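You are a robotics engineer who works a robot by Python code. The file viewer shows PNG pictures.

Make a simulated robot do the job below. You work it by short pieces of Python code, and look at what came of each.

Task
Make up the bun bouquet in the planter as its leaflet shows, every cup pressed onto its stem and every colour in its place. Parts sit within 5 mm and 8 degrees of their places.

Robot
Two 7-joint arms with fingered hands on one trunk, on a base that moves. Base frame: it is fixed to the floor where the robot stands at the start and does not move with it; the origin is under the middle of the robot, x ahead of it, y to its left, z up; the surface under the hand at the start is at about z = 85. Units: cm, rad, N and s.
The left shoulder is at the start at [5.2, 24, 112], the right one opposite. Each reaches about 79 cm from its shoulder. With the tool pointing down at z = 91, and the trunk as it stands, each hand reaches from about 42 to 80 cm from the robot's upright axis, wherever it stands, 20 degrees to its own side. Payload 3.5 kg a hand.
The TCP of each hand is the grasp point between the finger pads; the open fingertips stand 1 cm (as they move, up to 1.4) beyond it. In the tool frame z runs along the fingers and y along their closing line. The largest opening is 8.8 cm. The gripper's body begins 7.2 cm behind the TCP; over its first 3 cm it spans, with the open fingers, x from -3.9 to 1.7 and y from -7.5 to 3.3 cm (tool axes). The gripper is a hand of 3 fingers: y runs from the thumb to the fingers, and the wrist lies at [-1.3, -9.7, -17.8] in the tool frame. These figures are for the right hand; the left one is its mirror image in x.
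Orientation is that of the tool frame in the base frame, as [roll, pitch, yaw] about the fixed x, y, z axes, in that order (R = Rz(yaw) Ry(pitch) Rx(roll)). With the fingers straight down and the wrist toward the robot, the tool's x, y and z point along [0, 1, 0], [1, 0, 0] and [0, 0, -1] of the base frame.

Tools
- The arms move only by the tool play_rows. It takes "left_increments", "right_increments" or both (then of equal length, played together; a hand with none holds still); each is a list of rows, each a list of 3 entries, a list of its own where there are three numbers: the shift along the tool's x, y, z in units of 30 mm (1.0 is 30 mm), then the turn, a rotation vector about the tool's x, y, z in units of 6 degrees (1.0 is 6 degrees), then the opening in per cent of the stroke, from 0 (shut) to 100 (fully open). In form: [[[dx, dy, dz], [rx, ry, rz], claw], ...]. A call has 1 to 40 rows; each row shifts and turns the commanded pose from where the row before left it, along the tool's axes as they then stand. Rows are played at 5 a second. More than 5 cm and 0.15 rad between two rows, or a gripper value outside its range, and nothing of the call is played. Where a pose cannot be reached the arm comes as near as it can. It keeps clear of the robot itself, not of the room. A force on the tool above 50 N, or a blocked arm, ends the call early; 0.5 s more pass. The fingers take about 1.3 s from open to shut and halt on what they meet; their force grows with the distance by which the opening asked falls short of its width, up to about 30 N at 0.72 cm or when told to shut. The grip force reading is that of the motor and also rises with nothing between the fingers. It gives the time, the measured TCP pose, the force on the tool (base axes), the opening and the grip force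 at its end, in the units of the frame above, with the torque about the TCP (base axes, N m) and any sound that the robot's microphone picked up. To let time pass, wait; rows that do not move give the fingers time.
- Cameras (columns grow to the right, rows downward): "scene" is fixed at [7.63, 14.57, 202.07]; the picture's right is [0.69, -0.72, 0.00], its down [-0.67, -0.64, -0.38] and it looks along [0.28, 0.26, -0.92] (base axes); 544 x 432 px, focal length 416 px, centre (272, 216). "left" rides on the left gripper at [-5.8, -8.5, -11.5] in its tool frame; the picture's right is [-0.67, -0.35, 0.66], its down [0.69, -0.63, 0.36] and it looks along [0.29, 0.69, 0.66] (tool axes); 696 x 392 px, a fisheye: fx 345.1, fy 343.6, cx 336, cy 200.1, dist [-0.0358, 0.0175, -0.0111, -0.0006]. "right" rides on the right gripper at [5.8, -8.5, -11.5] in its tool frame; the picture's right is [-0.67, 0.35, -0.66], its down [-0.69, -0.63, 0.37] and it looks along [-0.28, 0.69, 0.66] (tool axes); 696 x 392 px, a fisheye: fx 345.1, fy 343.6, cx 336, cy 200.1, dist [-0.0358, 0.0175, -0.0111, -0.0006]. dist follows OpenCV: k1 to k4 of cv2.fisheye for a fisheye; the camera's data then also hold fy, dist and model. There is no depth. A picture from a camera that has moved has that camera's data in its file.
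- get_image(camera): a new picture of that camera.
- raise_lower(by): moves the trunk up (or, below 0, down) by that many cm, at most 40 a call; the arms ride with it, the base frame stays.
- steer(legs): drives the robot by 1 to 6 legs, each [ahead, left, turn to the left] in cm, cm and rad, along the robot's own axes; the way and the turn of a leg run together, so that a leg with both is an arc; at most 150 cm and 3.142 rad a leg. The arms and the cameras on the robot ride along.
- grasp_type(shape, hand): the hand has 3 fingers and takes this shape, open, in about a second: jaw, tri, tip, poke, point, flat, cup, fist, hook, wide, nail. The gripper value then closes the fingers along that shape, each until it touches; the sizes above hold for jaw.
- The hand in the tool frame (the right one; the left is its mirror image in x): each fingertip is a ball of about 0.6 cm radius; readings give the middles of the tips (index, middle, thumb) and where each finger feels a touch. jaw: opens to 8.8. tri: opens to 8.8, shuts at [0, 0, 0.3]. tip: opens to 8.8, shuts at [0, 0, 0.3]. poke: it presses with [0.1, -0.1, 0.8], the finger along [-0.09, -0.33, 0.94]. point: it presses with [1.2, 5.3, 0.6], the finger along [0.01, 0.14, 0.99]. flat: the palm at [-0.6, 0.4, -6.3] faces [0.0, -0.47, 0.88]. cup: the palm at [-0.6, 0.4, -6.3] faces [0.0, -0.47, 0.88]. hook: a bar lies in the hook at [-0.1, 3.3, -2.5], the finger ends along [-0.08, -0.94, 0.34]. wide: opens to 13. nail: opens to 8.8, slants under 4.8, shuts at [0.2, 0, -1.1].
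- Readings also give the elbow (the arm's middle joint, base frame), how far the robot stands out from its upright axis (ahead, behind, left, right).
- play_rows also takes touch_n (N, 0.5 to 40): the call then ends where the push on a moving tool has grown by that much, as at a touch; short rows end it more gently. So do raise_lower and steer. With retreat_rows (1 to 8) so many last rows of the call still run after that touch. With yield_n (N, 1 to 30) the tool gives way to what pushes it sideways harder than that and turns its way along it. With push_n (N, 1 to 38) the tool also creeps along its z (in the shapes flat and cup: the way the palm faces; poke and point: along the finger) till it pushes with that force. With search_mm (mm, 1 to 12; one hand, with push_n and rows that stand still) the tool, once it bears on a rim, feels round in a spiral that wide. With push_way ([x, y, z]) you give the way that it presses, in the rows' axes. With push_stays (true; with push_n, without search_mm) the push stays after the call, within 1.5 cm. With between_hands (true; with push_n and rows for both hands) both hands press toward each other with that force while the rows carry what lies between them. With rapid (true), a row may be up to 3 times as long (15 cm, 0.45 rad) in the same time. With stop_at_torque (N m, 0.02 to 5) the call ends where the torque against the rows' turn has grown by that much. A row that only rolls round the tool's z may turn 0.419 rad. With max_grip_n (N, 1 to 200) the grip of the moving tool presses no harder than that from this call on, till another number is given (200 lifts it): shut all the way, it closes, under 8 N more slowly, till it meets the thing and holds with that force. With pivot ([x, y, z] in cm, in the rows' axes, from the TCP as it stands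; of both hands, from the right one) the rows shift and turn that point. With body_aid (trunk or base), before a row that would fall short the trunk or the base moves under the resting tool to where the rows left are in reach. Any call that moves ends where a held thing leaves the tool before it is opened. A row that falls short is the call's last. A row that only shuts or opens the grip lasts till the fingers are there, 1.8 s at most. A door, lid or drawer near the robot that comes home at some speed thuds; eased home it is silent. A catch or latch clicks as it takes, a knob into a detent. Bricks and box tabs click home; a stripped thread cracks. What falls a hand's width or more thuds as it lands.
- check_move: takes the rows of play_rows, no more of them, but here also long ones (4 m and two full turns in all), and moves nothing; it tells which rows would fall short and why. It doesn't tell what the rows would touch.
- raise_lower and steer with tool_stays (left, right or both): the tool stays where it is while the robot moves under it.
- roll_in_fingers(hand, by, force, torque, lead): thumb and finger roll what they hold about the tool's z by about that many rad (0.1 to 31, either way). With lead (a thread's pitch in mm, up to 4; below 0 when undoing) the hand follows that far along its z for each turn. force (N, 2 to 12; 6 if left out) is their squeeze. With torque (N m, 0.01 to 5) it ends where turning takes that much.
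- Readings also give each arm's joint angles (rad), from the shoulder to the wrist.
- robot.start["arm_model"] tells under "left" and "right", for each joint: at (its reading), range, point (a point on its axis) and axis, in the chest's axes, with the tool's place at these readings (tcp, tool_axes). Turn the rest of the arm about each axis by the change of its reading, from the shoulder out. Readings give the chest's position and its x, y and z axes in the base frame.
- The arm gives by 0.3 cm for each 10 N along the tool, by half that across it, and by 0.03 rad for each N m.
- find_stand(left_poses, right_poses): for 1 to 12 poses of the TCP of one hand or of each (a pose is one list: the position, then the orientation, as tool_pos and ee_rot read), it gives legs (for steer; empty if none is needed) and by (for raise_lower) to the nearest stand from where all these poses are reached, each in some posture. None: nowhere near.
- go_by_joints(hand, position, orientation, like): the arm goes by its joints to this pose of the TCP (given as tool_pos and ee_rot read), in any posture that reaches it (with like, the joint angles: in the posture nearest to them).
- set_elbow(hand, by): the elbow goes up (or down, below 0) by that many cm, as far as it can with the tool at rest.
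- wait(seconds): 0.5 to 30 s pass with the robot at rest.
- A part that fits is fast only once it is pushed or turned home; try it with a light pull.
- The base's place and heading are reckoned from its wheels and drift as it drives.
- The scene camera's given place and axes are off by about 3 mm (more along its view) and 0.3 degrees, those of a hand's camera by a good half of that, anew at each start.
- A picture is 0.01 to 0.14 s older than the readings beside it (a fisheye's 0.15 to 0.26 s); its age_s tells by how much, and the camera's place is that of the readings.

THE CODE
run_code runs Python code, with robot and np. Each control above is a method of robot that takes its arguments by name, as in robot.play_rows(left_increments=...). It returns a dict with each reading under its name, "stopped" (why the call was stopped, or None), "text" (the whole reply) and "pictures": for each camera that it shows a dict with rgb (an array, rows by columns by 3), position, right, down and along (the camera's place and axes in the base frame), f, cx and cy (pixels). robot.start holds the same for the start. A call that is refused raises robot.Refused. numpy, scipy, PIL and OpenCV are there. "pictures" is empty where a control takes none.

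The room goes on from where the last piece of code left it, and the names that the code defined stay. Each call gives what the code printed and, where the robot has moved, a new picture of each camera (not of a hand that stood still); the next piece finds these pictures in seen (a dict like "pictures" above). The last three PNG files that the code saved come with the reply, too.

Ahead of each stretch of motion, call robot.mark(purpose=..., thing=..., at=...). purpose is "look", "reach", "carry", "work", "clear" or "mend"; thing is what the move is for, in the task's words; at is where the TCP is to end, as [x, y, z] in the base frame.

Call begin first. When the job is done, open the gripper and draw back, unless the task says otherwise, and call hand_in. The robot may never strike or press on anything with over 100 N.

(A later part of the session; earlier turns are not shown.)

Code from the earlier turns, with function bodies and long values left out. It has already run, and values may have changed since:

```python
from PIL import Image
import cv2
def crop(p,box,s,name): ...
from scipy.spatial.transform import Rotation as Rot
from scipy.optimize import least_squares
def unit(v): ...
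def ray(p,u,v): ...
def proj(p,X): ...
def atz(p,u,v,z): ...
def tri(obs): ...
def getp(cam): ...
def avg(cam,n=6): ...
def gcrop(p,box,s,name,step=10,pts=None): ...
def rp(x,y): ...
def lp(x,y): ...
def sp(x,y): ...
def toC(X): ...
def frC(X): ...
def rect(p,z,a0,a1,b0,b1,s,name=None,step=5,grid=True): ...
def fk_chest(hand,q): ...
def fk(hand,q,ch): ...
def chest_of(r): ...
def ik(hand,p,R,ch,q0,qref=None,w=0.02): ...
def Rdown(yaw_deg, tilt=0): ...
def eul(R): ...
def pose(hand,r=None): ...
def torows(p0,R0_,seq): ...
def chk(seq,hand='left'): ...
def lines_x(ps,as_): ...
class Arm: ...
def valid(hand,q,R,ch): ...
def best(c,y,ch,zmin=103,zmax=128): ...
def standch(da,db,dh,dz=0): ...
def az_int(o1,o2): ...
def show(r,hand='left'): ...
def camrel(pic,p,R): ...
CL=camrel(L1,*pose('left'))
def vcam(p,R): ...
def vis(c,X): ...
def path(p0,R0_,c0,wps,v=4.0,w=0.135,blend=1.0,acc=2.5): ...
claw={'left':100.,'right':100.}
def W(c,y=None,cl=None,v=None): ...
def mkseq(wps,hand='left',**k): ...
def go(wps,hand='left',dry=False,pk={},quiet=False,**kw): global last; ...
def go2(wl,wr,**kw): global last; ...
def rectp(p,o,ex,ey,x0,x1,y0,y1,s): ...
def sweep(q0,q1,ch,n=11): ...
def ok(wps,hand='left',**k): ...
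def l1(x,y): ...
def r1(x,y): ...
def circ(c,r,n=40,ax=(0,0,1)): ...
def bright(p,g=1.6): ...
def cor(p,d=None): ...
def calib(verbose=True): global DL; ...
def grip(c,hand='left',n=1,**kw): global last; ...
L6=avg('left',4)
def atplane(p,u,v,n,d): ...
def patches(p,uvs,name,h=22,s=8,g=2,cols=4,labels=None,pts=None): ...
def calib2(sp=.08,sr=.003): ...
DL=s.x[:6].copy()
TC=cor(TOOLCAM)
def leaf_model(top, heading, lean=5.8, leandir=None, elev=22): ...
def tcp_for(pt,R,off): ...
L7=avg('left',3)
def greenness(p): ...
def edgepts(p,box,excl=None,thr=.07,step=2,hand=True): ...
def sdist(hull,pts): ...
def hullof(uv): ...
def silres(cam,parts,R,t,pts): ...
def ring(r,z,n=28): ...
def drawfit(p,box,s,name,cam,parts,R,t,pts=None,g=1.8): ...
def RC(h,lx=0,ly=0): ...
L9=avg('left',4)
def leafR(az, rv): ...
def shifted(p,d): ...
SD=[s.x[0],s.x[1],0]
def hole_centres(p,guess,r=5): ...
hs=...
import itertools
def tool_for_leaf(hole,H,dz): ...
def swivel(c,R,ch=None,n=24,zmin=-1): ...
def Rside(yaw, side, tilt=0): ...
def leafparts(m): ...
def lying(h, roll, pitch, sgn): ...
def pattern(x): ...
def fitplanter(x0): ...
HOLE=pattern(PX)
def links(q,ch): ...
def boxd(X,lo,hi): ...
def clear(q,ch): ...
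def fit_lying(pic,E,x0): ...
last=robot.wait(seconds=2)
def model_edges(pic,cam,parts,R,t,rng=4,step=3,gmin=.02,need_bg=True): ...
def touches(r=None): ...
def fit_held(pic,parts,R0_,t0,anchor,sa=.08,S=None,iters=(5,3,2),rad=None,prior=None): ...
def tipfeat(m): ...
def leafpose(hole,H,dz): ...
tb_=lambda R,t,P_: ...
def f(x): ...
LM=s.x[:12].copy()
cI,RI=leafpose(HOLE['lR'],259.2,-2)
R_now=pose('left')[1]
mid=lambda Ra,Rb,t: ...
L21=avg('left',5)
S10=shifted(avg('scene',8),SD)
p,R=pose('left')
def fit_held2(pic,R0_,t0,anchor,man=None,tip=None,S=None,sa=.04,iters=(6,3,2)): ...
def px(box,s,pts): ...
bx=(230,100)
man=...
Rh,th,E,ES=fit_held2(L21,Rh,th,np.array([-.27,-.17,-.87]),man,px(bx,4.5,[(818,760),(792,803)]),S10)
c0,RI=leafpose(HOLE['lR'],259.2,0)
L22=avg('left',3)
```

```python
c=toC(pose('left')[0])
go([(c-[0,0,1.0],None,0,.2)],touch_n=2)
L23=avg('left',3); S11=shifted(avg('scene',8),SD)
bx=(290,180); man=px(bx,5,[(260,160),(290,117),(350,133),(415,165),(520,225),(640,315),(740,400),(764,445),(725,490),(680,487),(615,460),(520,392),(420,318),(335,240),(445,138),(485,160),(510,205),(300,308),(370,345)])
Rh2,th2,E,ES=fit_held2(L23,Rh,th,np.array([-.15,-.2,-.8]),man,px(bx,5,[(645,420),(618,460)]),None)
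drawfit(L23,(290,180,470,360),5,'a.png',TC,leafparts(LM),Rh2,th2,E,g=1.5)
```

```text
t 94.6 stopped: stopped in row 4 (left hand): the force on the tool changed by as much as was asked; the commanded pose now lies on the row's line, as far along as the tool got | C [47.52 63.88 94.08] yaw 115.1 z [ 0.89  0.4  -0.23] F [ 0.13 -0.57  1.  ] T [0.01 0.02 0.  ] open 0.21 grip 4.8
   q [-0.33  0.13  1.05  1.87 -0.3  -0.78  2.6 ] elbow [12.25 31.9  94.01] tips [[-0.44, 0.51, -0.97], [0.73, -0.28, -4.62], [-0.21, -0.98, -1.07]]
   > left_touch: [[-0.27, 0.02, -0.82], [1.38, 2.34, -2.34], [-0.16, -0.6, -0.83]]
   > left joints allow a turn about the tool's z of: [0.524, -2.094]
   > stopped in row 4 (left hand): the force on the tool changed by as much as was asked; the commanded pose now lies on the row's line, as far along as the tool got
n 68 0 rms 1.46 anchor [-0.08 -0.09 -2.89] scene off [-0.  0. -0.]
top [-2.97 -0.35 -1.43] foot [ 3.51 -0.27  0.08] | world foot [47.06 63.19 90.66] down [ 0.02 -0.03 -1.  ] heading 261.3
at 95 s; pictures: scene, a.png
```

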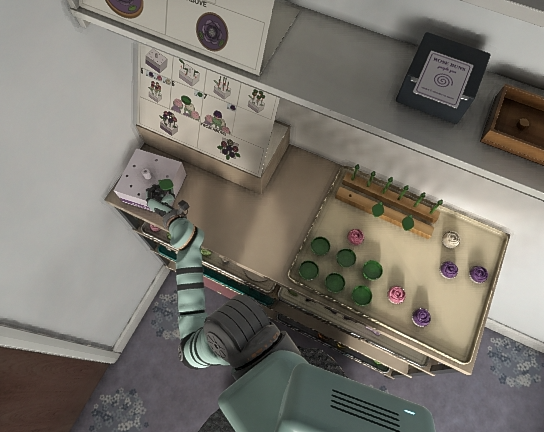

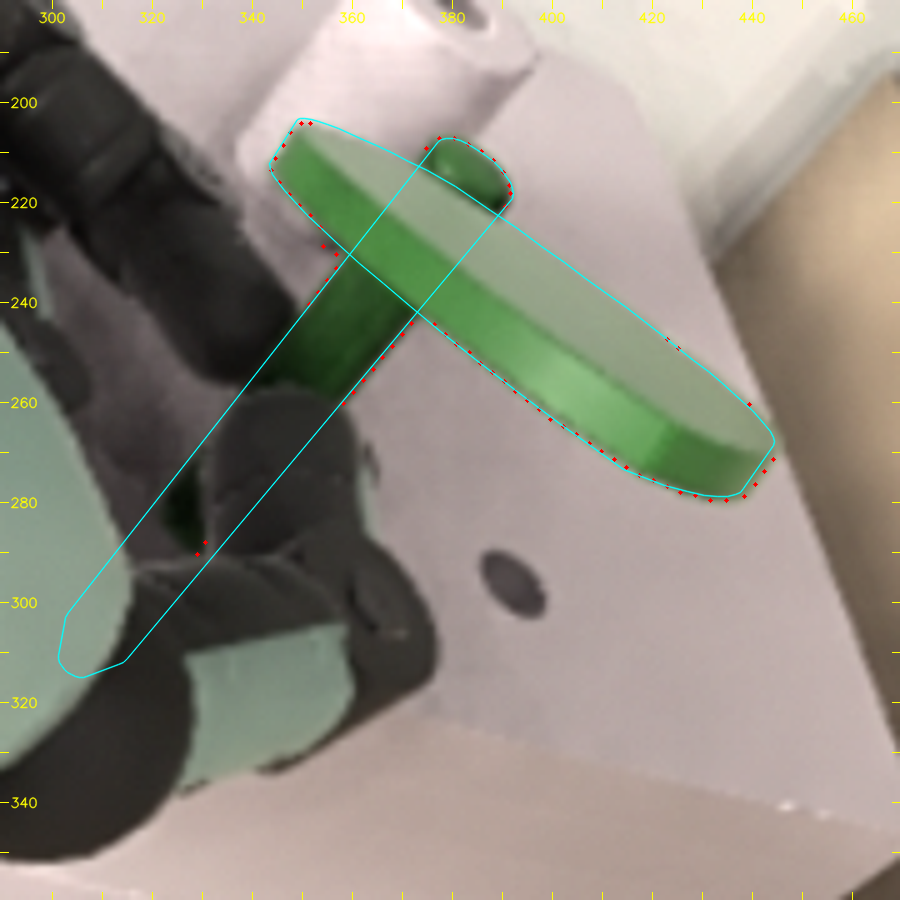

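```python
p,R=pose('left'); c=toC(p); zb=toC(R[:,2]); zb[2]=0; zb=unit(zb)
robot.mark(purpose='clear',thing='first leaf',at=list(map(float,frC(c-4*zb+[0,0,2]))))
go([(c+[0,0,.15],None,22,.06),(c-2.2*zb+[0,0,.5],None,24,.8),(c-4*zb+[0,0,2],None,24,1.2)])
L24=avg('left',4); S12=shifted(avg('scene',8),SD)
gcrop(bright(L24,1.5),(290,120,520,330),5,'a.png',pts=np.vstack([proj(cor(L24),circ(frC(HOLE[k]),.43,16)) for k in ('B','BR','lR','BL','lL')]))
```

```text
t 97.3 stopped: None | C [43.9  62.33 96.13] yaw 115.1 z [ 0.89  0.4  -0.22] F [-0.1   0.03  0.1 ] T [-0.07 -0.01  0.03] open 2.0 grip 0.1
   q [-0.42  0.04  1.06  2.03 -0.21 -0.83  2.56] elbow [ 8.26 30.52 94.65] tips [[-0.2, 1.68, -0.97], [0.67, -0.34, -4.08], [-0.26, -1.72, -1.18]]
   > left joints allow a turn about the tool's z of: [0.524, -2.094]
at 97 s; pictures: scene, left, a.png
```

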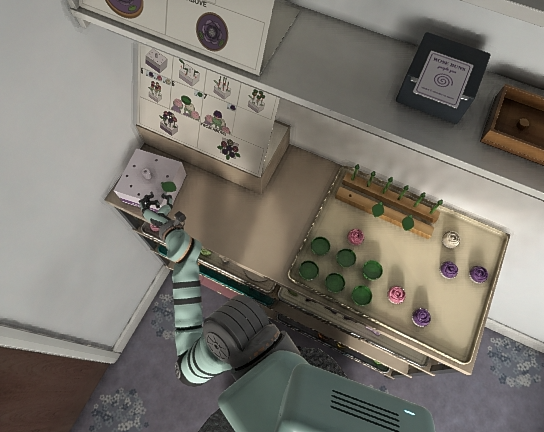

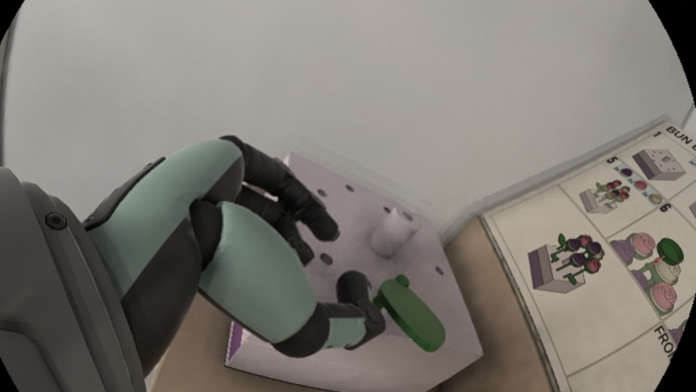

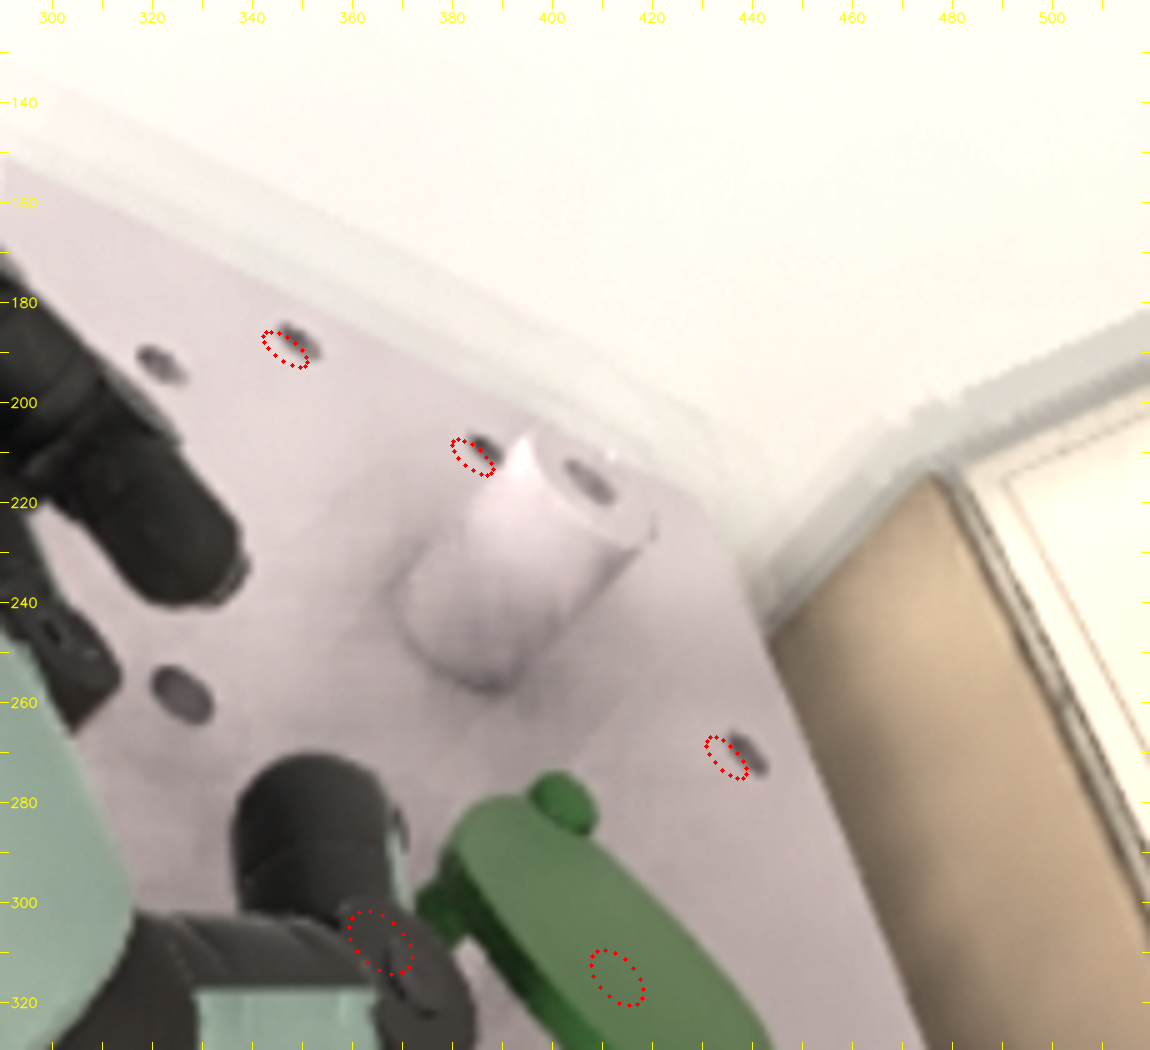

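```python
def register(pic,names,r=7,guess=None,rot=False):
    """shift the picture's camera so that the planter's holes fit; returns camera and the planter's apparent offset"""
    c=cor(pic); X=np.array([frC(HOLE[k]) for k in names]); uv=hole_centres(pic,proj(c,X) if guess is None else guess,r)
    def f(x): return np.r_[(proj(cor(pic,DL+x),X)-uv).ravel()/.3,x[:3]/.1,x[3:]/.003]
    s=least_squares(f,np.zeros(6),loss='soft_l1',x_scale=[.1]*3+[.003]*3); c2=cor(pic,DL+s.x)
    print('reg res',(proj(c2,X)-uv).ravel(),'shift',toC(c2['position']-c['position'])); return c2,uv
def fit_placed(pic,cam,hole,H,depth=3,lean=(0,0),man=None,S=None):
    x=np.array([depth,H,lean[0],lean[1],0,0.]); P_=leafparts(LM)
    def pose_(x):
        R_=RC(x[1],x[2],x[3]); return R_,frC(np.array(hole)+[x[4],x[5],0])+R_[:,2]*(LM[8]-x[0])
    for rng in ((0,) if man is not None else ())+(6,3,2):
        E=model_edges(pic,cam,P_,*pose_(x),rng) if rng else np.zeros((0,2))
        def f(x):
            r=[x[4:]/.06,x[2:4]/.08]
            if len(E): r.append(silres(cam,P_,*pose_(x),E)/.7)
            if man is not None: r.append(silres(cam,P_,*pose_(x),np.array(man))/.7)
            return np.concatenate(r)
        s=least_squares(f,x,loss='soft_l1' if rng else 'linear',x_scale=[.1,2,.03,.03,.05,.05]); x=s.x
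    print('depth %.2f heading %.1f'%(x[0],x[1]),'lean',np.degrees(x[2:4]),'off',x[4:],'n',len(E),'rms %.2f'%np.sqrt(np.mean(s.fun**2))); return pose_(x),E
c24,_=register(L24,['FL','lL','FR','B','C'],7,[(321.5,192.5),(349,188),(326,258.5),(439,270.5),(407.5,216)])
(Rp,tp_),E=fit_placed(L24,c24,HOLE['lR'],260,3.6,man=[(401,274),(408,281),(390,278.5),(378,291),(420,294),(440,319),(400,326),(388,312)])
drawfit(L24,(350,260,470,365),8,'a.png',c24,leafparts(LM),Rp,tp_,E,g=1.5)
print(hole_centres(S12,hs[[0,3,4,7,8]],3)-hs[[0,3,4,7,8]])
SDP=np.array(SD)+[.15,.05,0]; SP=shifted(avg('scene',6),SDP)
drawfit(SP,(135,160,195,210),14,'b.png',SP,leafparts(LM),Rp,tp_,np.array([proj(SP,frC(v)) for v in HOLE.values()]),g=1.3)
```

```text
reg res [ 5.89 -4.99 -0.    0.31 -0.18  0.05 -0.16 -0.21 -0.04  0.31] shift [-0.04  0.21 -0.28]
depth 3.82 heading 262.4 lean [1.73 1.11] off [ 0.02 -0.04] n 69 rms 0.67
[[-0.06 -0.05]
 [ 0.   -0.  ]
 [-0.03  0.01]
 [-0.    0.  ]
 [ 0.11 -0.09]]
at 97 s; pictures: a.png, b.png
```

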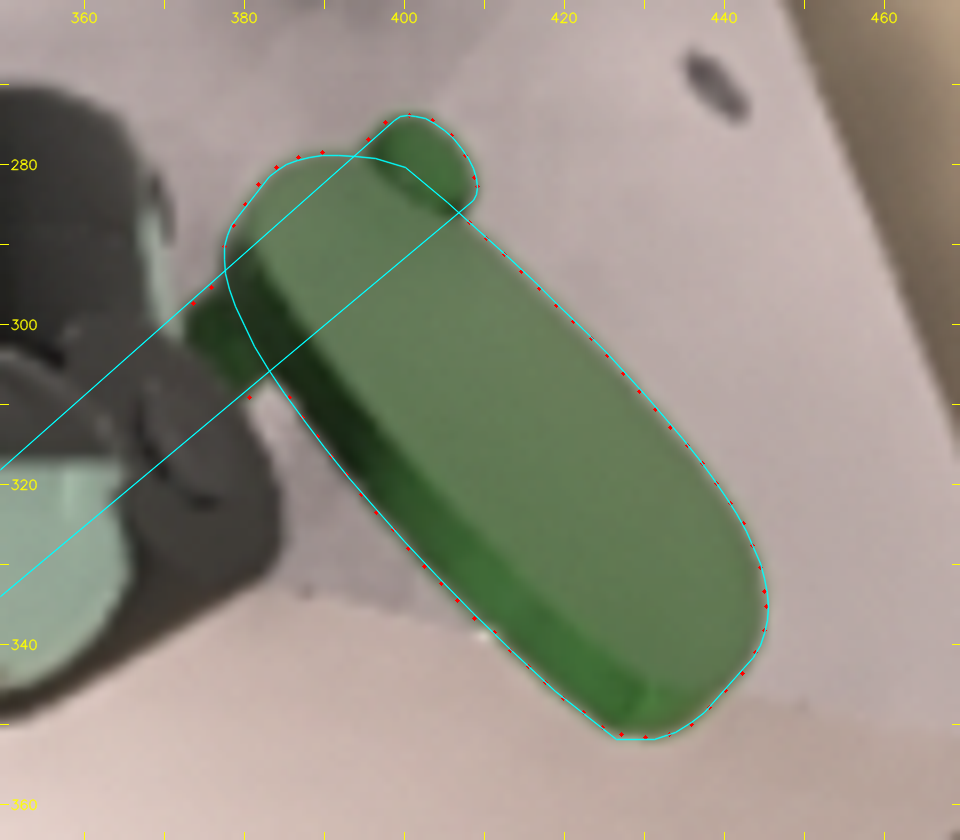

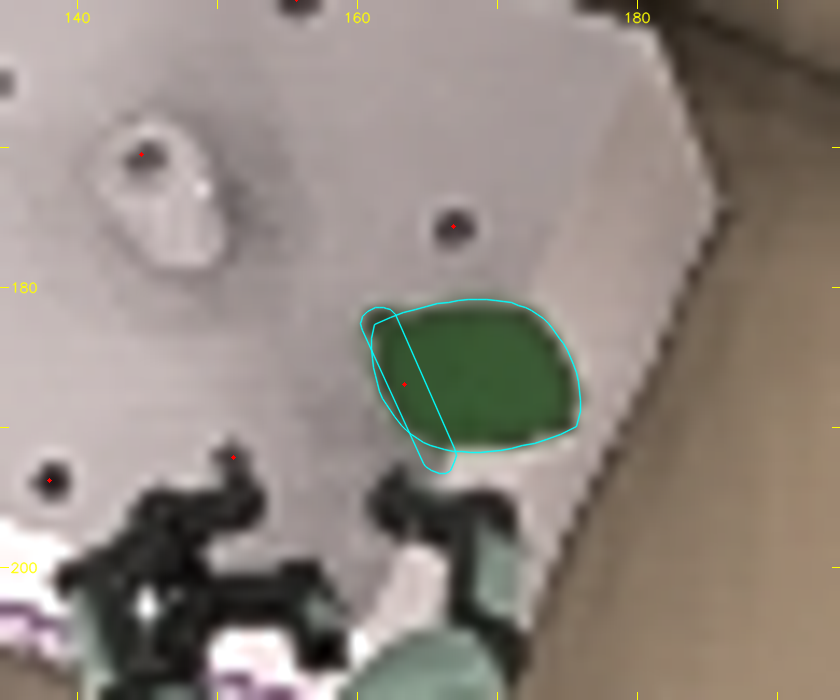

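```python
for nm,uv,x in [('mid DIP cap',(302,245),.1),('mid DIP bottom',(313,255),.5)]: print(nm,atplane(TC,*uv,(1,0,0),x))
R_now=pose('left')[1]; c=toC(pose('left')[0])
Rp2=Rside(88,-9)
def route_to(c2,R2): return [(c+[-1,-2,6],mid(R_now,R2,.1),24,2.5),((52,36,105),mid(R_now,R2,.65),24),((c2[0]-3,c2[1]+3,102),R2,24),(c2,R2,24)]
for b in (4.4,-4.4):
    for Rx in (Rp2,Rside(85,-4)):
        print(b,ok(route_to((70.5,b,97),Rx)+[((70.5,b,90.3),Rx,24)]))
print(chk([((60,20,102),Rp2),((70.5,4.4,97),Rp2),((54,34,104),Rp2),((46,66,104),Rside(45,-9)),((45.5,75.4,100),Rside(23,-9)),((45.5,75.4,94),Rside(23,-9))]).split('\n')[0])
```

```text
mid DIP cap [ 0.1   0.12 -2.92]
mid DIP bottom [ 0.5   0.31 -1.85]
4.4 (False, 22)
4.4 (False, 22)
-4.4 (False, 24)
-4.4 (False, 24)
every row is in reach
at 97 s; pictures: scene
```

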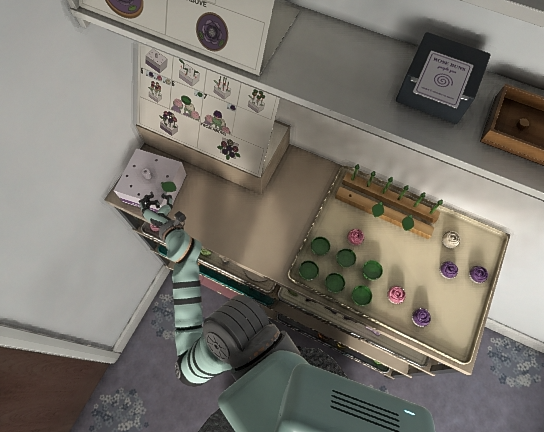

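```python
go(route_to((70.5,4.4,97),Rp2)+[((70.5,4.4,90.6),Rp2,24)],dry=True)
go(route_to((70.5,-4.4,97),Rside(85,-4))+[((70.5,-4.4,90.6),Rside(85,-4),24)],dry=True)
for t1,z1,t2 in itertools.product((.5,.8),(101,105),(0,15)):
    Rt=Rdown(90,t2)@Rot.from_euler('y',np.radians(9)).as_matrix()
    w=[(c+[-1,-2,6],mid(R_now,Rp2,.1),24,2.5),((54,38,z1),mid(R_now,Rt,t1),24),((66,10,101),Rt,24),((70.5,4.4,97),Rp2,24),((70.5,4.4,90.6),Rp2,24)]
    print(t1,z1,t2,ok(w))
```

```text
22 rows: left hand would fall short: row 11, 12, 13, 14, 15, 16, 17, 18, 19 (row 11: the arm would meet the robot's body; short by 0.5 cm and 0.017 rad; another posture of the arm reaches the last pose; with body_aid the robot looks for a place from which the rows are in reach)
24 rows: left hand would fall short: row 11, 12, 13, 14, 15, 16, 17, 18, 19, 20, 21, 22 (row 11: the arm would meet the robot's body; short by 1.4 cm and 0.017 rad; the last pose is in reach with the trunk moved by -15.0 cm; with body_aid the robot looks for a place from which the rows are in reach)
0.5 101 0 (True, 22)
0.5 101 15 (True, 22)
0.5 105 0 (True, 22)
0.5 105 15 (True, 22)
0.8 101 0 (True, 24)
0.8 101 15 (True, 23)
0.8 105 0 (True, 24)
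0.8 105 15 (True, 24)
at 97 s; pictures: scene
```

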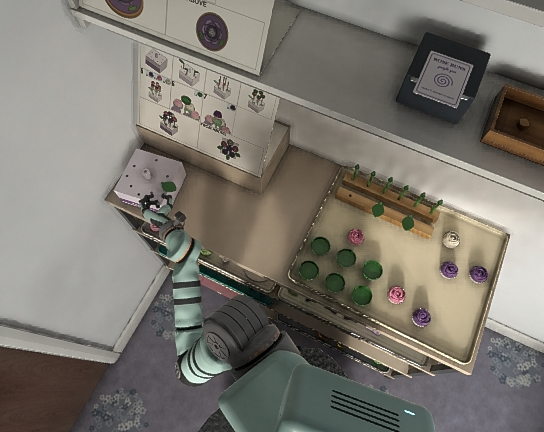

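```python
robot.mark(purpose='reach',thing='second leaf',at=list(map(float,frC((70.4,4.5,90.6)))))
Rt=Rside(90,-9)
go([(c+[-1,-2,6],mid(R_now,Rp2,.1),24,2.5),((54,38,105),mid(R_now,Rt,.55),24),((66,10,101),Rt,24),((69.3,4.5,96.5),Rp2,24,2.5)])
last=robot.grasp_type(shape='tip',hand='left'); claw['left']=100; show(last); print(clear(np.array(last['left_joint angles']),chest_of(last)))
L25=avg('left',4)
R2=RC(181,.0,-.06); t2=frC([70.3,4.5,92.05])
drawfit(L25,(330,170,560,360),5,'a.png',cor(L25),leafparts(LM),R2,t2,None)
```

```text
t 102.6 stopped: None | C [69.35  4.66 96.47] yaw 88.3 z [-0.15  0.01 -0.99] F [-0.42  0.34 -0.1 ] T [ 0.   -0.03 -0.01] open 2.01 grip 0.0
   q [ 1.23 -0.03  0.83  0.81 -0.16 -2.62  2.61] elbow [ 43.31   3.13 111.34] tips [[-0.2, 1.68, -0.97], [0.67, -0.34, -4.08], [-0.26, -1.72, -1.18]]
   > left joints allow a turn about the tool's z of: [3.665, -0.175]
t 103.5 stopped: None | C [69.35  4.65 96.46] yaw 88.3 z [-0.15  0.01 -0.99] F [ 0.13 -0.25  0.  ] T [-0.01  0.01  0.  ] open 7.96 grip 0.1
   q [ 1.23 -0.03  0.83  0.81 -0.16 -2.62  2.61] elbow [ 43.31   3.13 111.34] tips [[-0.03, 4.61, 0.17], [0.67, -0.34, -4.08], [-0.13, -4.76, 0.24]]
15.7 fore-shelf
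at 105 s; pictures: scene, left, a.png
```

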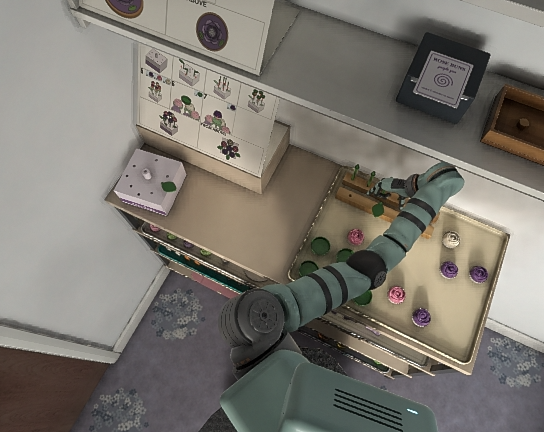

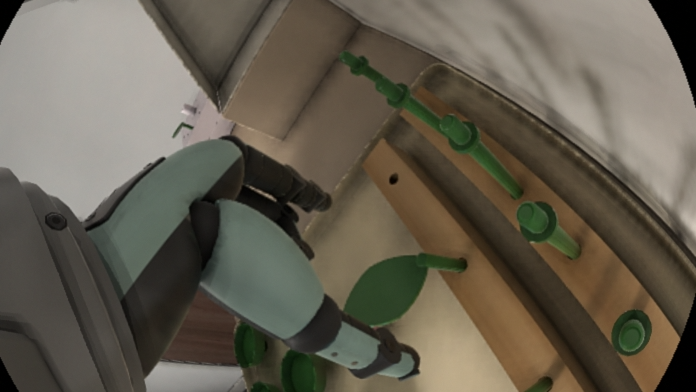

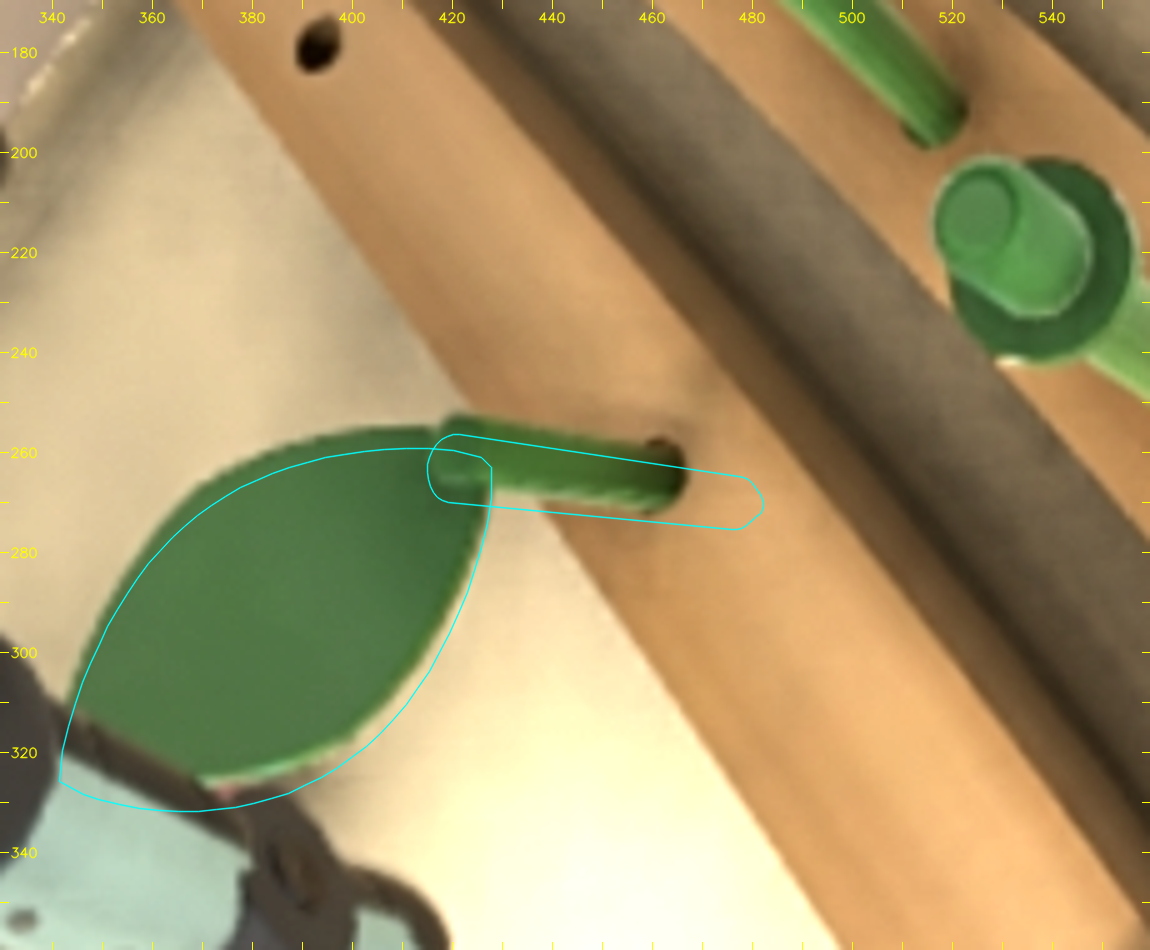

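```python
def fit_rack(pic,top,H,lean=(0,-.06),zt=92.05,rngs=(7,3,2),sz=.05):
    cam=cor(pic); P_=leafparts(LM); x=np.r_[top[:2],zt,H,lean]
    for rng in rngs:
        R_=RC(*x[3:]); E=model_edges(pic,cam,P_,R_,frC(x[:3]),rng)
        if len(E): E=E[np.linalg.norm(E-proj(cam,frC(x[:3])-R_[:,2]*1.0),axis=1)<1e9]
        foot_uv=proj(cam,frC(x[:3])-R_[:,2]*3.0); ax=unit(proj(cam,frC(x[:3])-R_[:,2]*5)-foot_uv); E=E[~(((E-foot_uv)@ax>0)&(np.abs(np.cross(ax,E-foot_uv))<14))]
        s=least_squares(lambda x:np.r_[silres(cam,P_,RC(*x[3:]),frC(x[:3]),E)/.7,(x[2]-zt)/sz,x[4]/.05,(x[5]+.06)/.05],x,loss='soft_l1',x_scale=[.1]*3+[2,.03,.03]); x=s.x
    print('top',x[:3],'heading %.1f'%x[3],'lean',np.degrees(x[4:]),'n',len(E),'rms %.2f'%np.sqrt(np.mean(s.fun**2))); return x,E
x2,E=fit_rack(L25,(70.4,4.6),180); R2=RC(*x2[3:]); t2=frC(x2[:3])
drawfit(L25,(330,230,500,345),6,'a.png',cor(L25),leafparts(LM),R2,t2,E)
Rp2=Rside(x2[3]-92,-9); g=tcp_for(toC(t2-R2[:,2]*1.75),Rp2,(-.05,-.05,.3)); print(g)
ax_=-toC(R2[:,2])
go([(g+[0,0,4],Rp2,34,1.5),(g,Rp2,30,1)],touch_n=3)
L26=avg('left',3)
x2b,E=fit_rack(L26,x2[:2],x2[3],x2[4:],rngs=(5,3,2)); p,R=pose('left'); print('pinch point in tool',R.T@(frC(x2b[:3])-RC(*x2b[3:])[:,2]*1.75-p))
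drawfit(L26,(200,170,440,380),5,'b.png',cor(L26),leafparts(LM),RC(*x2b[3:]),frC(x2b[:3]),E)
```

```text
top [70.45  4.62 92.03] heading 178.2 lean [-0.17 -4.23] n 73 rms 0.49
[70.58  4.66 90.59]
t 111.2 stopped: None | C [70.67  4.57 90.43] yaw 86.1 z [-0.16  0.01 -0.99] F [-0.61  0.72  0.4 ] T [-0.03 -0.01 -0.02] open 2.53 grip 0.0
   q [ 1.22  0.09  0.73  0.49 -0.16 -2.35  2.6 ] elbow [ 45.04   6.05 111.44] tips [[0.06, 1.89, 0.37], [0.67, -0.34, -4.08], [-0.04, -2.0, 0.32]]
   > left joints allow a turn about the tool's z of: [3.316, 0.0]
top [70.04  4.83 92.06] heading 179.5 lean [-1.17 -3.44] n 40 rms 0.59
pinch point in tool [0.51 0.19 0.2 ]
at 111 s; pictures: scene, left, a.png, b.png
```

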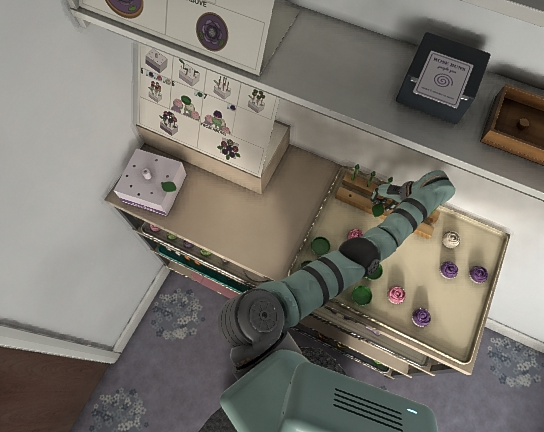

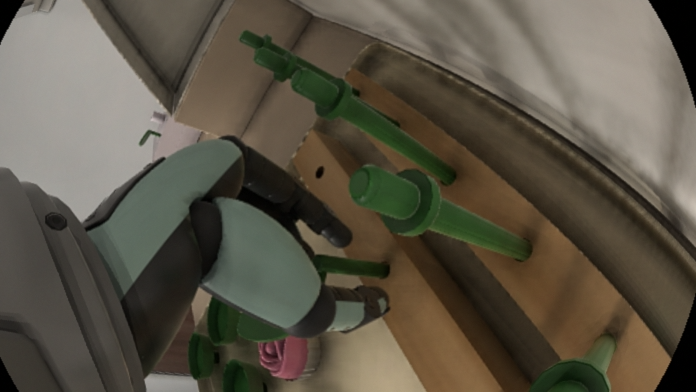

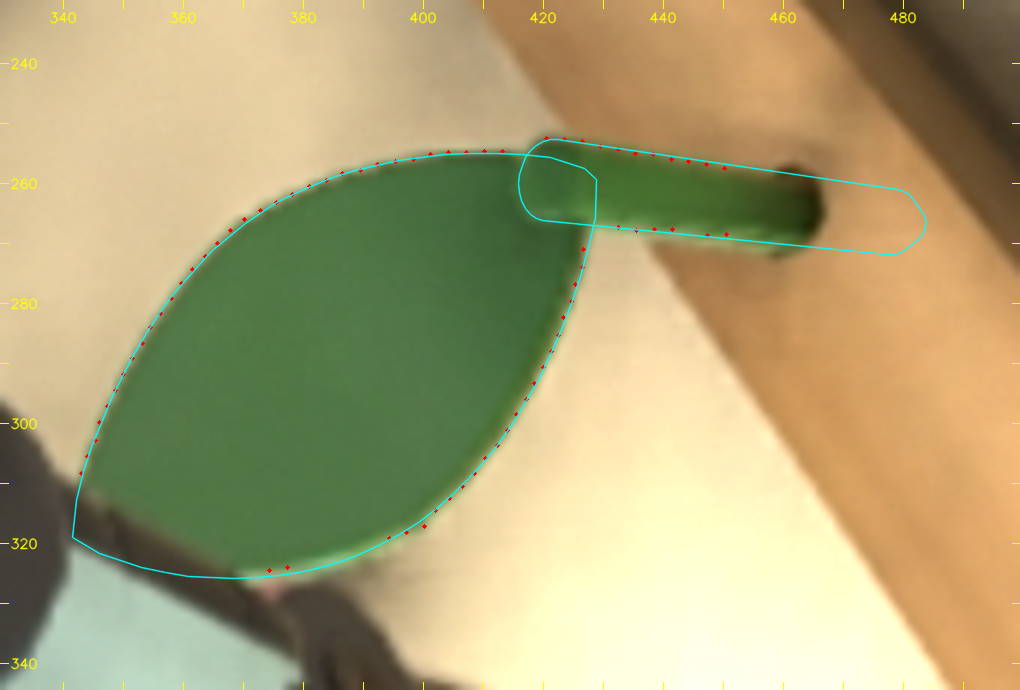

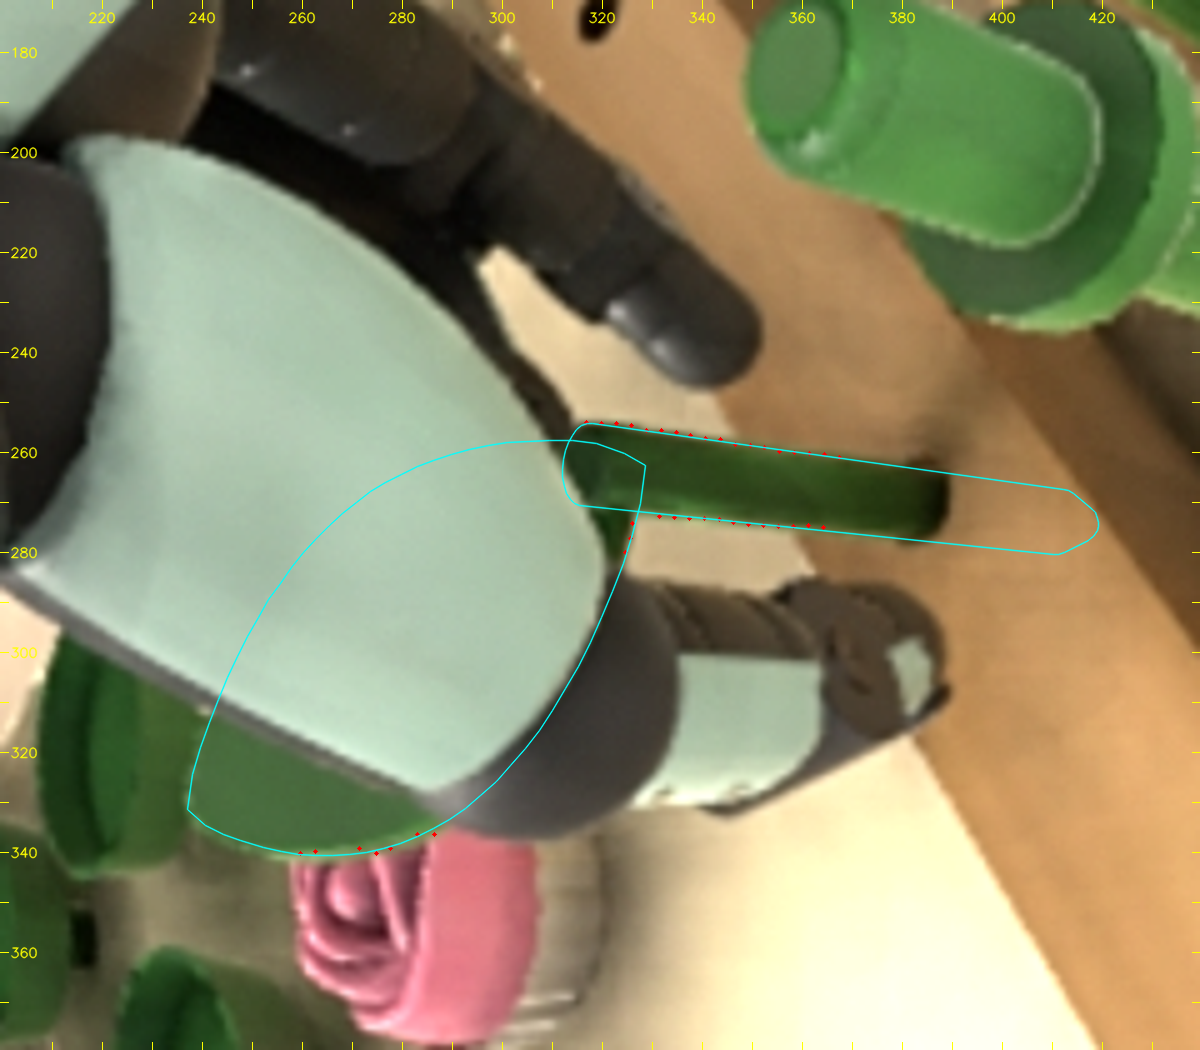

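```python
h25=hole_centres(L25,[(393,178)],9)[0]; h26=hole_centres(L26,[(319,172.5)],9)[0]; h9=hole_centres(L9,[(409,279)],11)[0]
for nm,pp,h in (('L9',L9,h9),('L25',L25,h25),('L26',L26,h26)): print(nm,toC(atz(cor(pp),*h,88.35)))
print('tri hole',[ (toC(a),b) for a,b in [tri([(cor(L25),*h25),(cor(L26),*h26)])]])
print('hole2',toC(atz(cor(L25),460,264.3,88.35)),toC(atz(cor(L26),382.5,269.8,88.35)))
print('s4 top',toC(atz(cor(L25),525,212.3,96.85)),toC(atz(cor(L26),358.7,184.5,96.85)),[ (toC(a),b) for a,b in [tri([(cor(L25),525,212.3),(cor(L26),358.7,184.5)])]])
print('s3 base',toC(atz(cor(L25),516.5,192.5,88.35)),toC(atz(cor(L26),448.5,177.5,88.35)))
S13=avg('scene',6)
a=rect(S12,87,38,83,-35,25,10,step=5);b=rect(S13,87,38,83,-35,25,10,step=5)
Image.fromarray(np.hstack([a,b])).save('a.png')
for box in [(435,228,465,255),(465,262,492,288),(298,260,322,283),(408,305,435,330)]:
    g1,g2=[cv2.cvtColor(s_['rgb'],cv2.COLOR_RGB2GRAY)[box[1]:box[3],box[0]:box[2]].astype(np.float32) for s_ in (S12,S13)]; print(cv2.phaseCorrelate(g1,g2))
```

```text
L9 [70.67 13.44 88.35]
L25 [70.93 13.39 88.35]
L26 [70.6  13.52 88.35]
tri hole [(array([71.02, 12.75, 88.95]), array([0.12, 0.12]))]
hole2 [70.8   4.53 88.35] [70.45  4.59 88.35]
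s4 top [76.17 -0.   96.85] [75.76  0.19 96.85] [(array([76.08, -0.29, 97.36]), array([0.13, 0.13]))]
s3 base [76.24  4.87 88.35] [75.92  4.94 88.35]
((-0.11055295838915491, 0.5364321521114697), 0.9883469533037257)
((0.555498451062137, 0.5330657146051951), 0.9992016835140757)
((0.3036977333296047, -0.030586461887224914), 0.5179536864161491)
((0.4802215911647636, 0.519542121808275), 0.9956536492815724)
at 111 s; pictures: a.png
```

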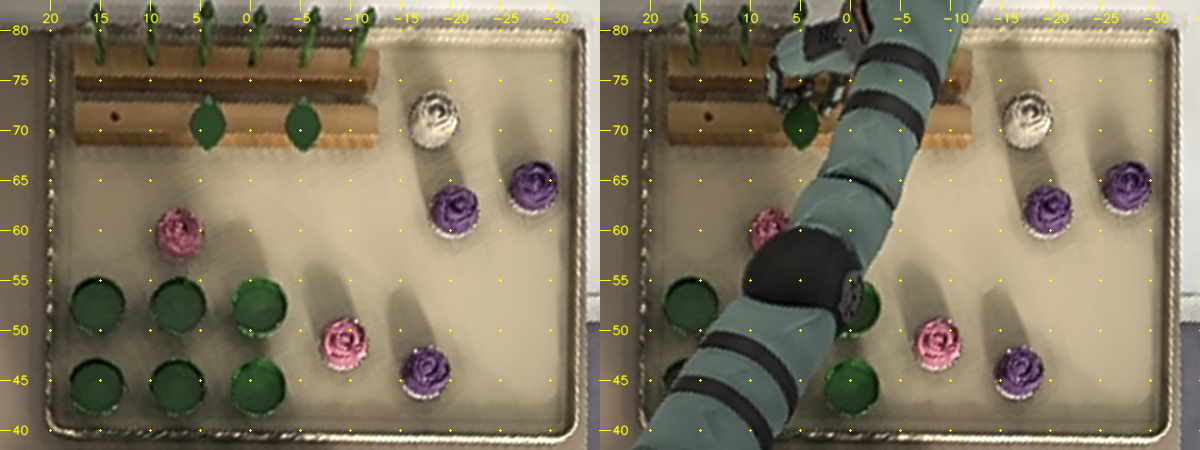

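```python
def nudge(d,cl=None,v=.4,rv=None,**kw):
    p,R=pose('left'); R2_=R if rv is None else R@Rot.from_rotvec(rv).as_matrix()
    return go([(toC(p+R@np.array(d,float)),R2_,cl,v)],pk=dict(blend=.6),**kw)
nudge((.53,.22,-.08),22)
L27=avg('left',3)
x2c,E=fit_rack(L27,x2b[:2],x2b[3],x2b[4:],rngs=(6,3,2)); p,R=pose('left'); print('pinch point in tool',R.T@(frC(x2c[:3])-RC(*x2c[3:])[:,2]*1.75-p))
drawfit(L27,(200,170,440,380),5,'b.png',cor(L27),leafparts(LM),RC(*x2c[3:]),frC(x2c[:3]),E)
```

```text
t 112.3 stopped: None | C [70.01  4.88 90.77] yaw 86.1 z [-0.16  0.01 -0.99] F [-0.79  0.15 -0.2 ] T [ 0.04 -0.04  0.01] open 1.87 grip 0.1
   q [ 1.18  0.04  0.74  0.63 -0.16 -2.4   2.57] elbow [ 43.89   5.64 110.34] tips [[-0.02, 1.47, 0.32], [0.67, -0.34, -4.08], [0.01, -1.64, 0.18]]
   > left joints allow a turn about the tool's z of: [3.316, 0.0]
top [70.24  4.67 92.06] heading 177.8 lean [ 1.4  -2.52] n 41 rms 0.66
pinch point in tool [-0.38 -0.14  0.41]
at 112 s; pictures: scene, left, b.png
```

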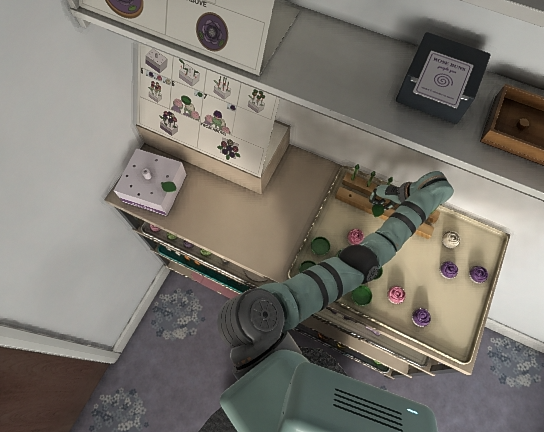

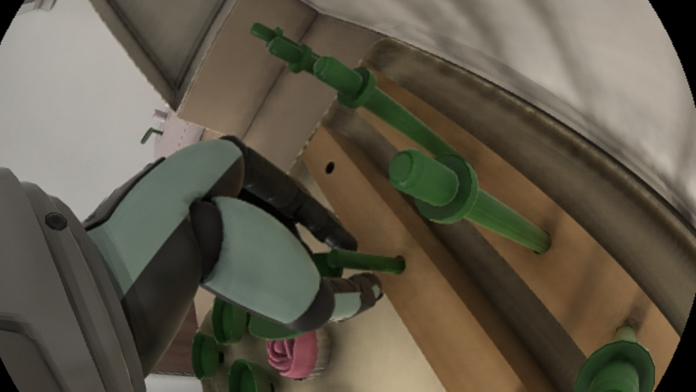

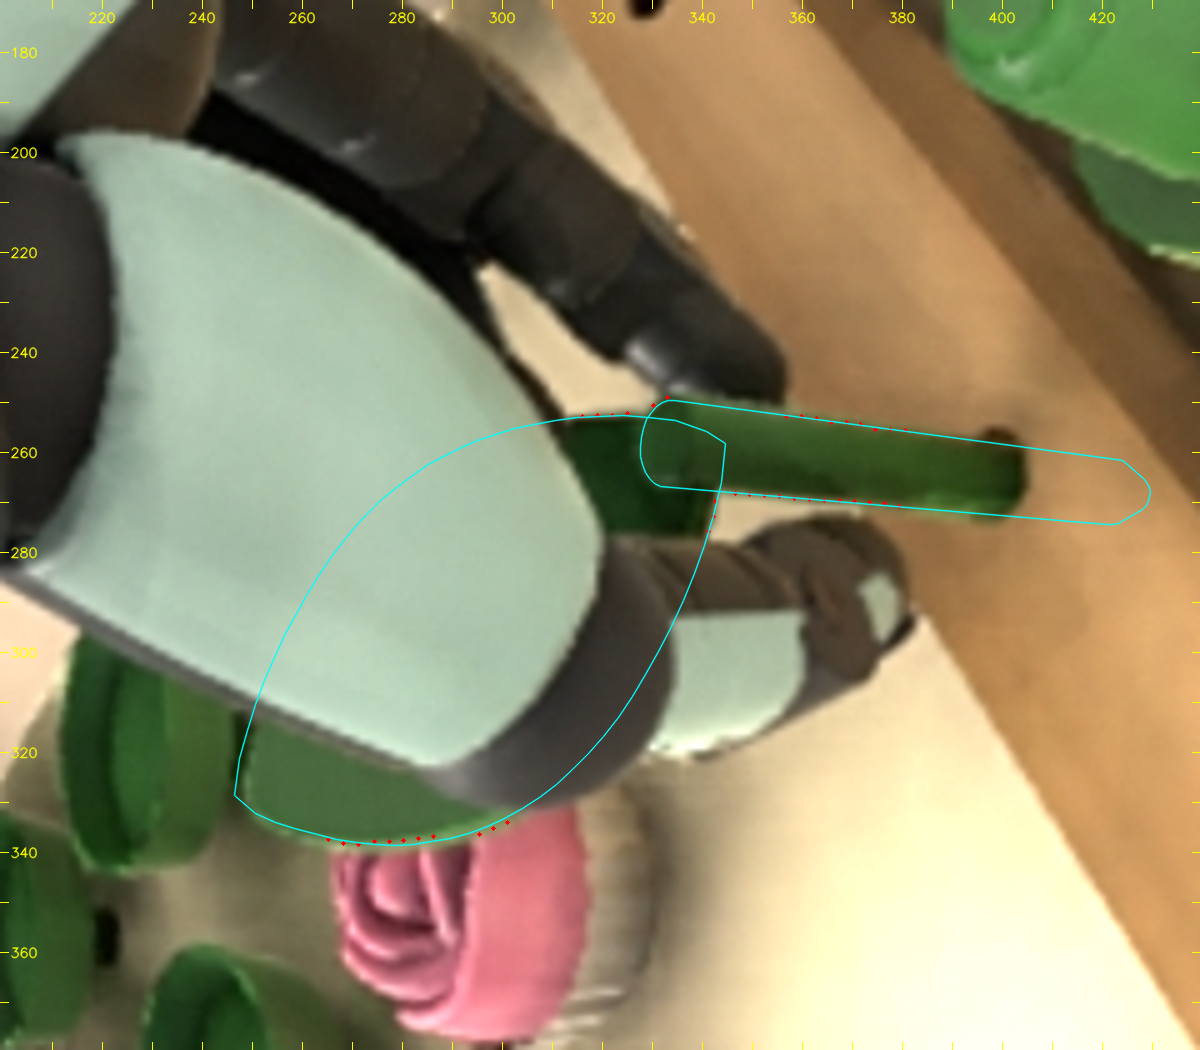

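```python
def stemparts(m):
    rp,lp,ch_,rc,tc,rr,SL,tl,tr=m
    return [np.vstack([ring(rp-ch_*.6,0),ring(rp,-ch_),ring(rp,-lp)]),np.vstack([ring(rc,-lp),ring(rc,-lp-tc)]),np.vstack([ring(rr,-lp-tc),ring(rr,-SL+tl),ring(rr*tr,-SL)])]
SM=np.array([.4,1.15,.2,.65,.3,.37,11.3,.45,.55])
def stem_cut(m,zlen):
    m=np.array(m); m[6]=zlen; m[7]=.01; m[8]=1; return stemparts(m)
pics=[L6,L7,L9,L25,L26,L27]
ST=np.array([[76.12,14.86],[76.06,9.9],[76.0,4.9],[75.93,-.08],[75.87,-5.06],[75.8,-10.05]]); ZT=96.85; ZR=88.35
RH=np.array([[70.7,13.44],[70.6,4.5],[70.5,-4.5]])
ims=[]
for pp in (L25,L26,L27):
    c=cor(pp); im=cv2.resize(bright(pp,1.8)['rgb'][:,220:],None,fx=1.6,fy=1.6,interpolation=cv2.INTER_CUBIC)
    for sxy in ST:
        for P_ in stem_cut(SM,ZT-ZR):
            uv=proj(c,P_+frC([*sxy,ZT])); cv2.polylines(im,[np.round((hullof(uv)+.5-[220,0])*1.6).astype(np.int32)],True,(0,255,255),1,cv2.LINE_AA)
    ims.append(im)
Image.fromarray(np.hstack(ims[:2])).save('a.png');Image.fromarray(ims[2]).save('b.png')
for pp,uv in ((L26,(382.5,269.8)),(L27,(398.3,264.3))):
    c=cor(pp); X=atz(c,*uv,ZR); Mc=np.stack([pp['right'],pp['down'],pp['along']],1); Rt_=Mc@CL[1].T; pt=pp['position']-Rt_@CL[0]; print(toC(X),toC(pt),Rt_.T@(X+frC([-.14,0,1.95])-pt))
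```

```text
[70.45  4.59 88.35] [70.47  4.63 90.45] [ 0.13 -0.05  0.17]
[70.7   4.49 88.35] [69.95  4.89 90.66] [-0.68 -0.36  0.25]
at 112 s; pictures: a.png, b.png
```

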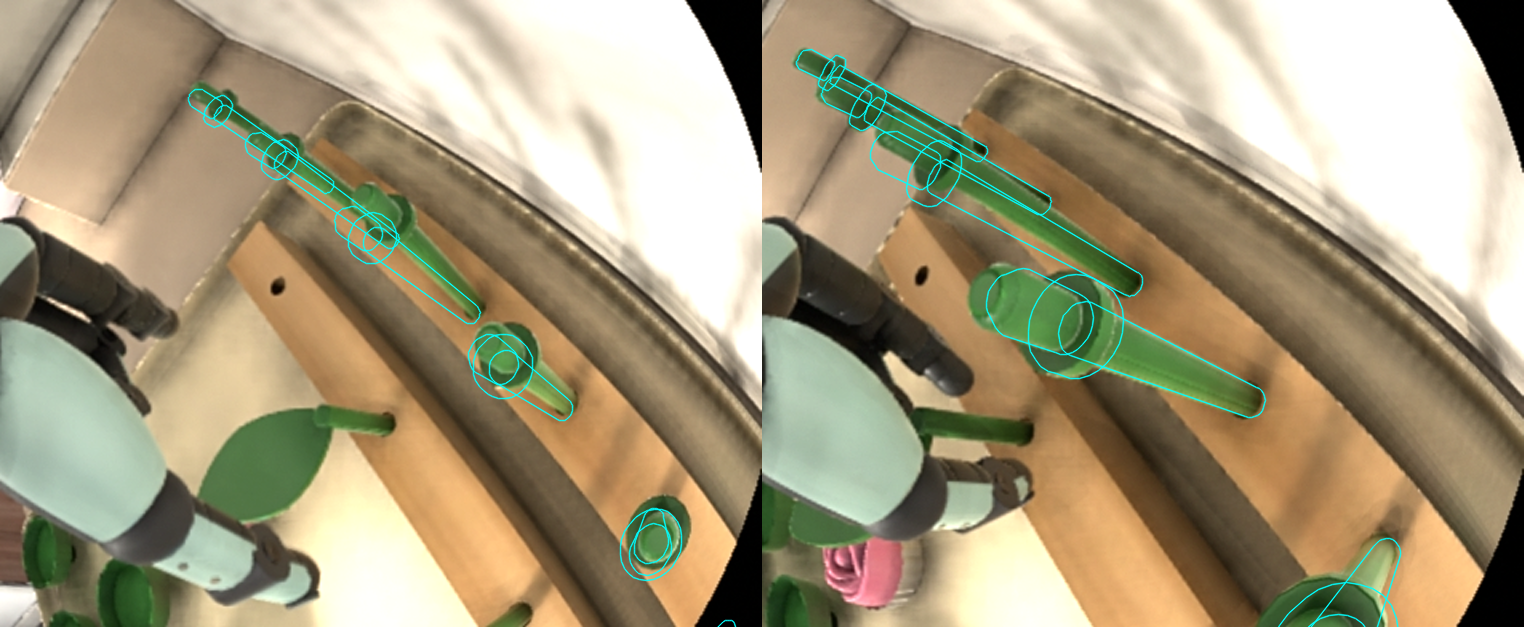

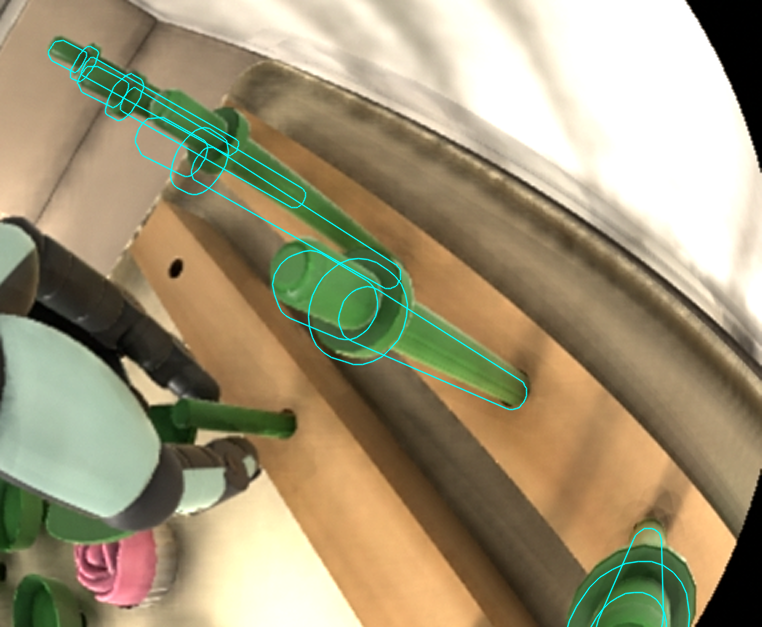

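```python
for r_ in (robot.start,last):
    print(camrel(r_['pictures']['left'],*pose('left',r_)))
for i in range(3):
    r_=robot.get_image(camera='left'); print([k for k in r_ if k!='pictures'], toC(r_['pictures']['left']['position']))
print(toC(last['pictures']['left']['position']), toC(L27['position']), r_['text'])
```

```text
(array([ -5.76,  -8.59, -11.62]), array([[-0.67,  0.68,  0.29],
       [-0.35, -0.63,  0.69],
       [ 0.66,  0.37,  0.66]]))
Traceback (most recent call last):
  File "code83", line 3, in <module>
    print(camrel(r_['pictures']['left'],*pose('left',r_)))
                 ~~~~~~~~~~~~~~^^^^^^^^
KeyError: 'left'
at 112 s; pictures: none, as the robot has not moved
```

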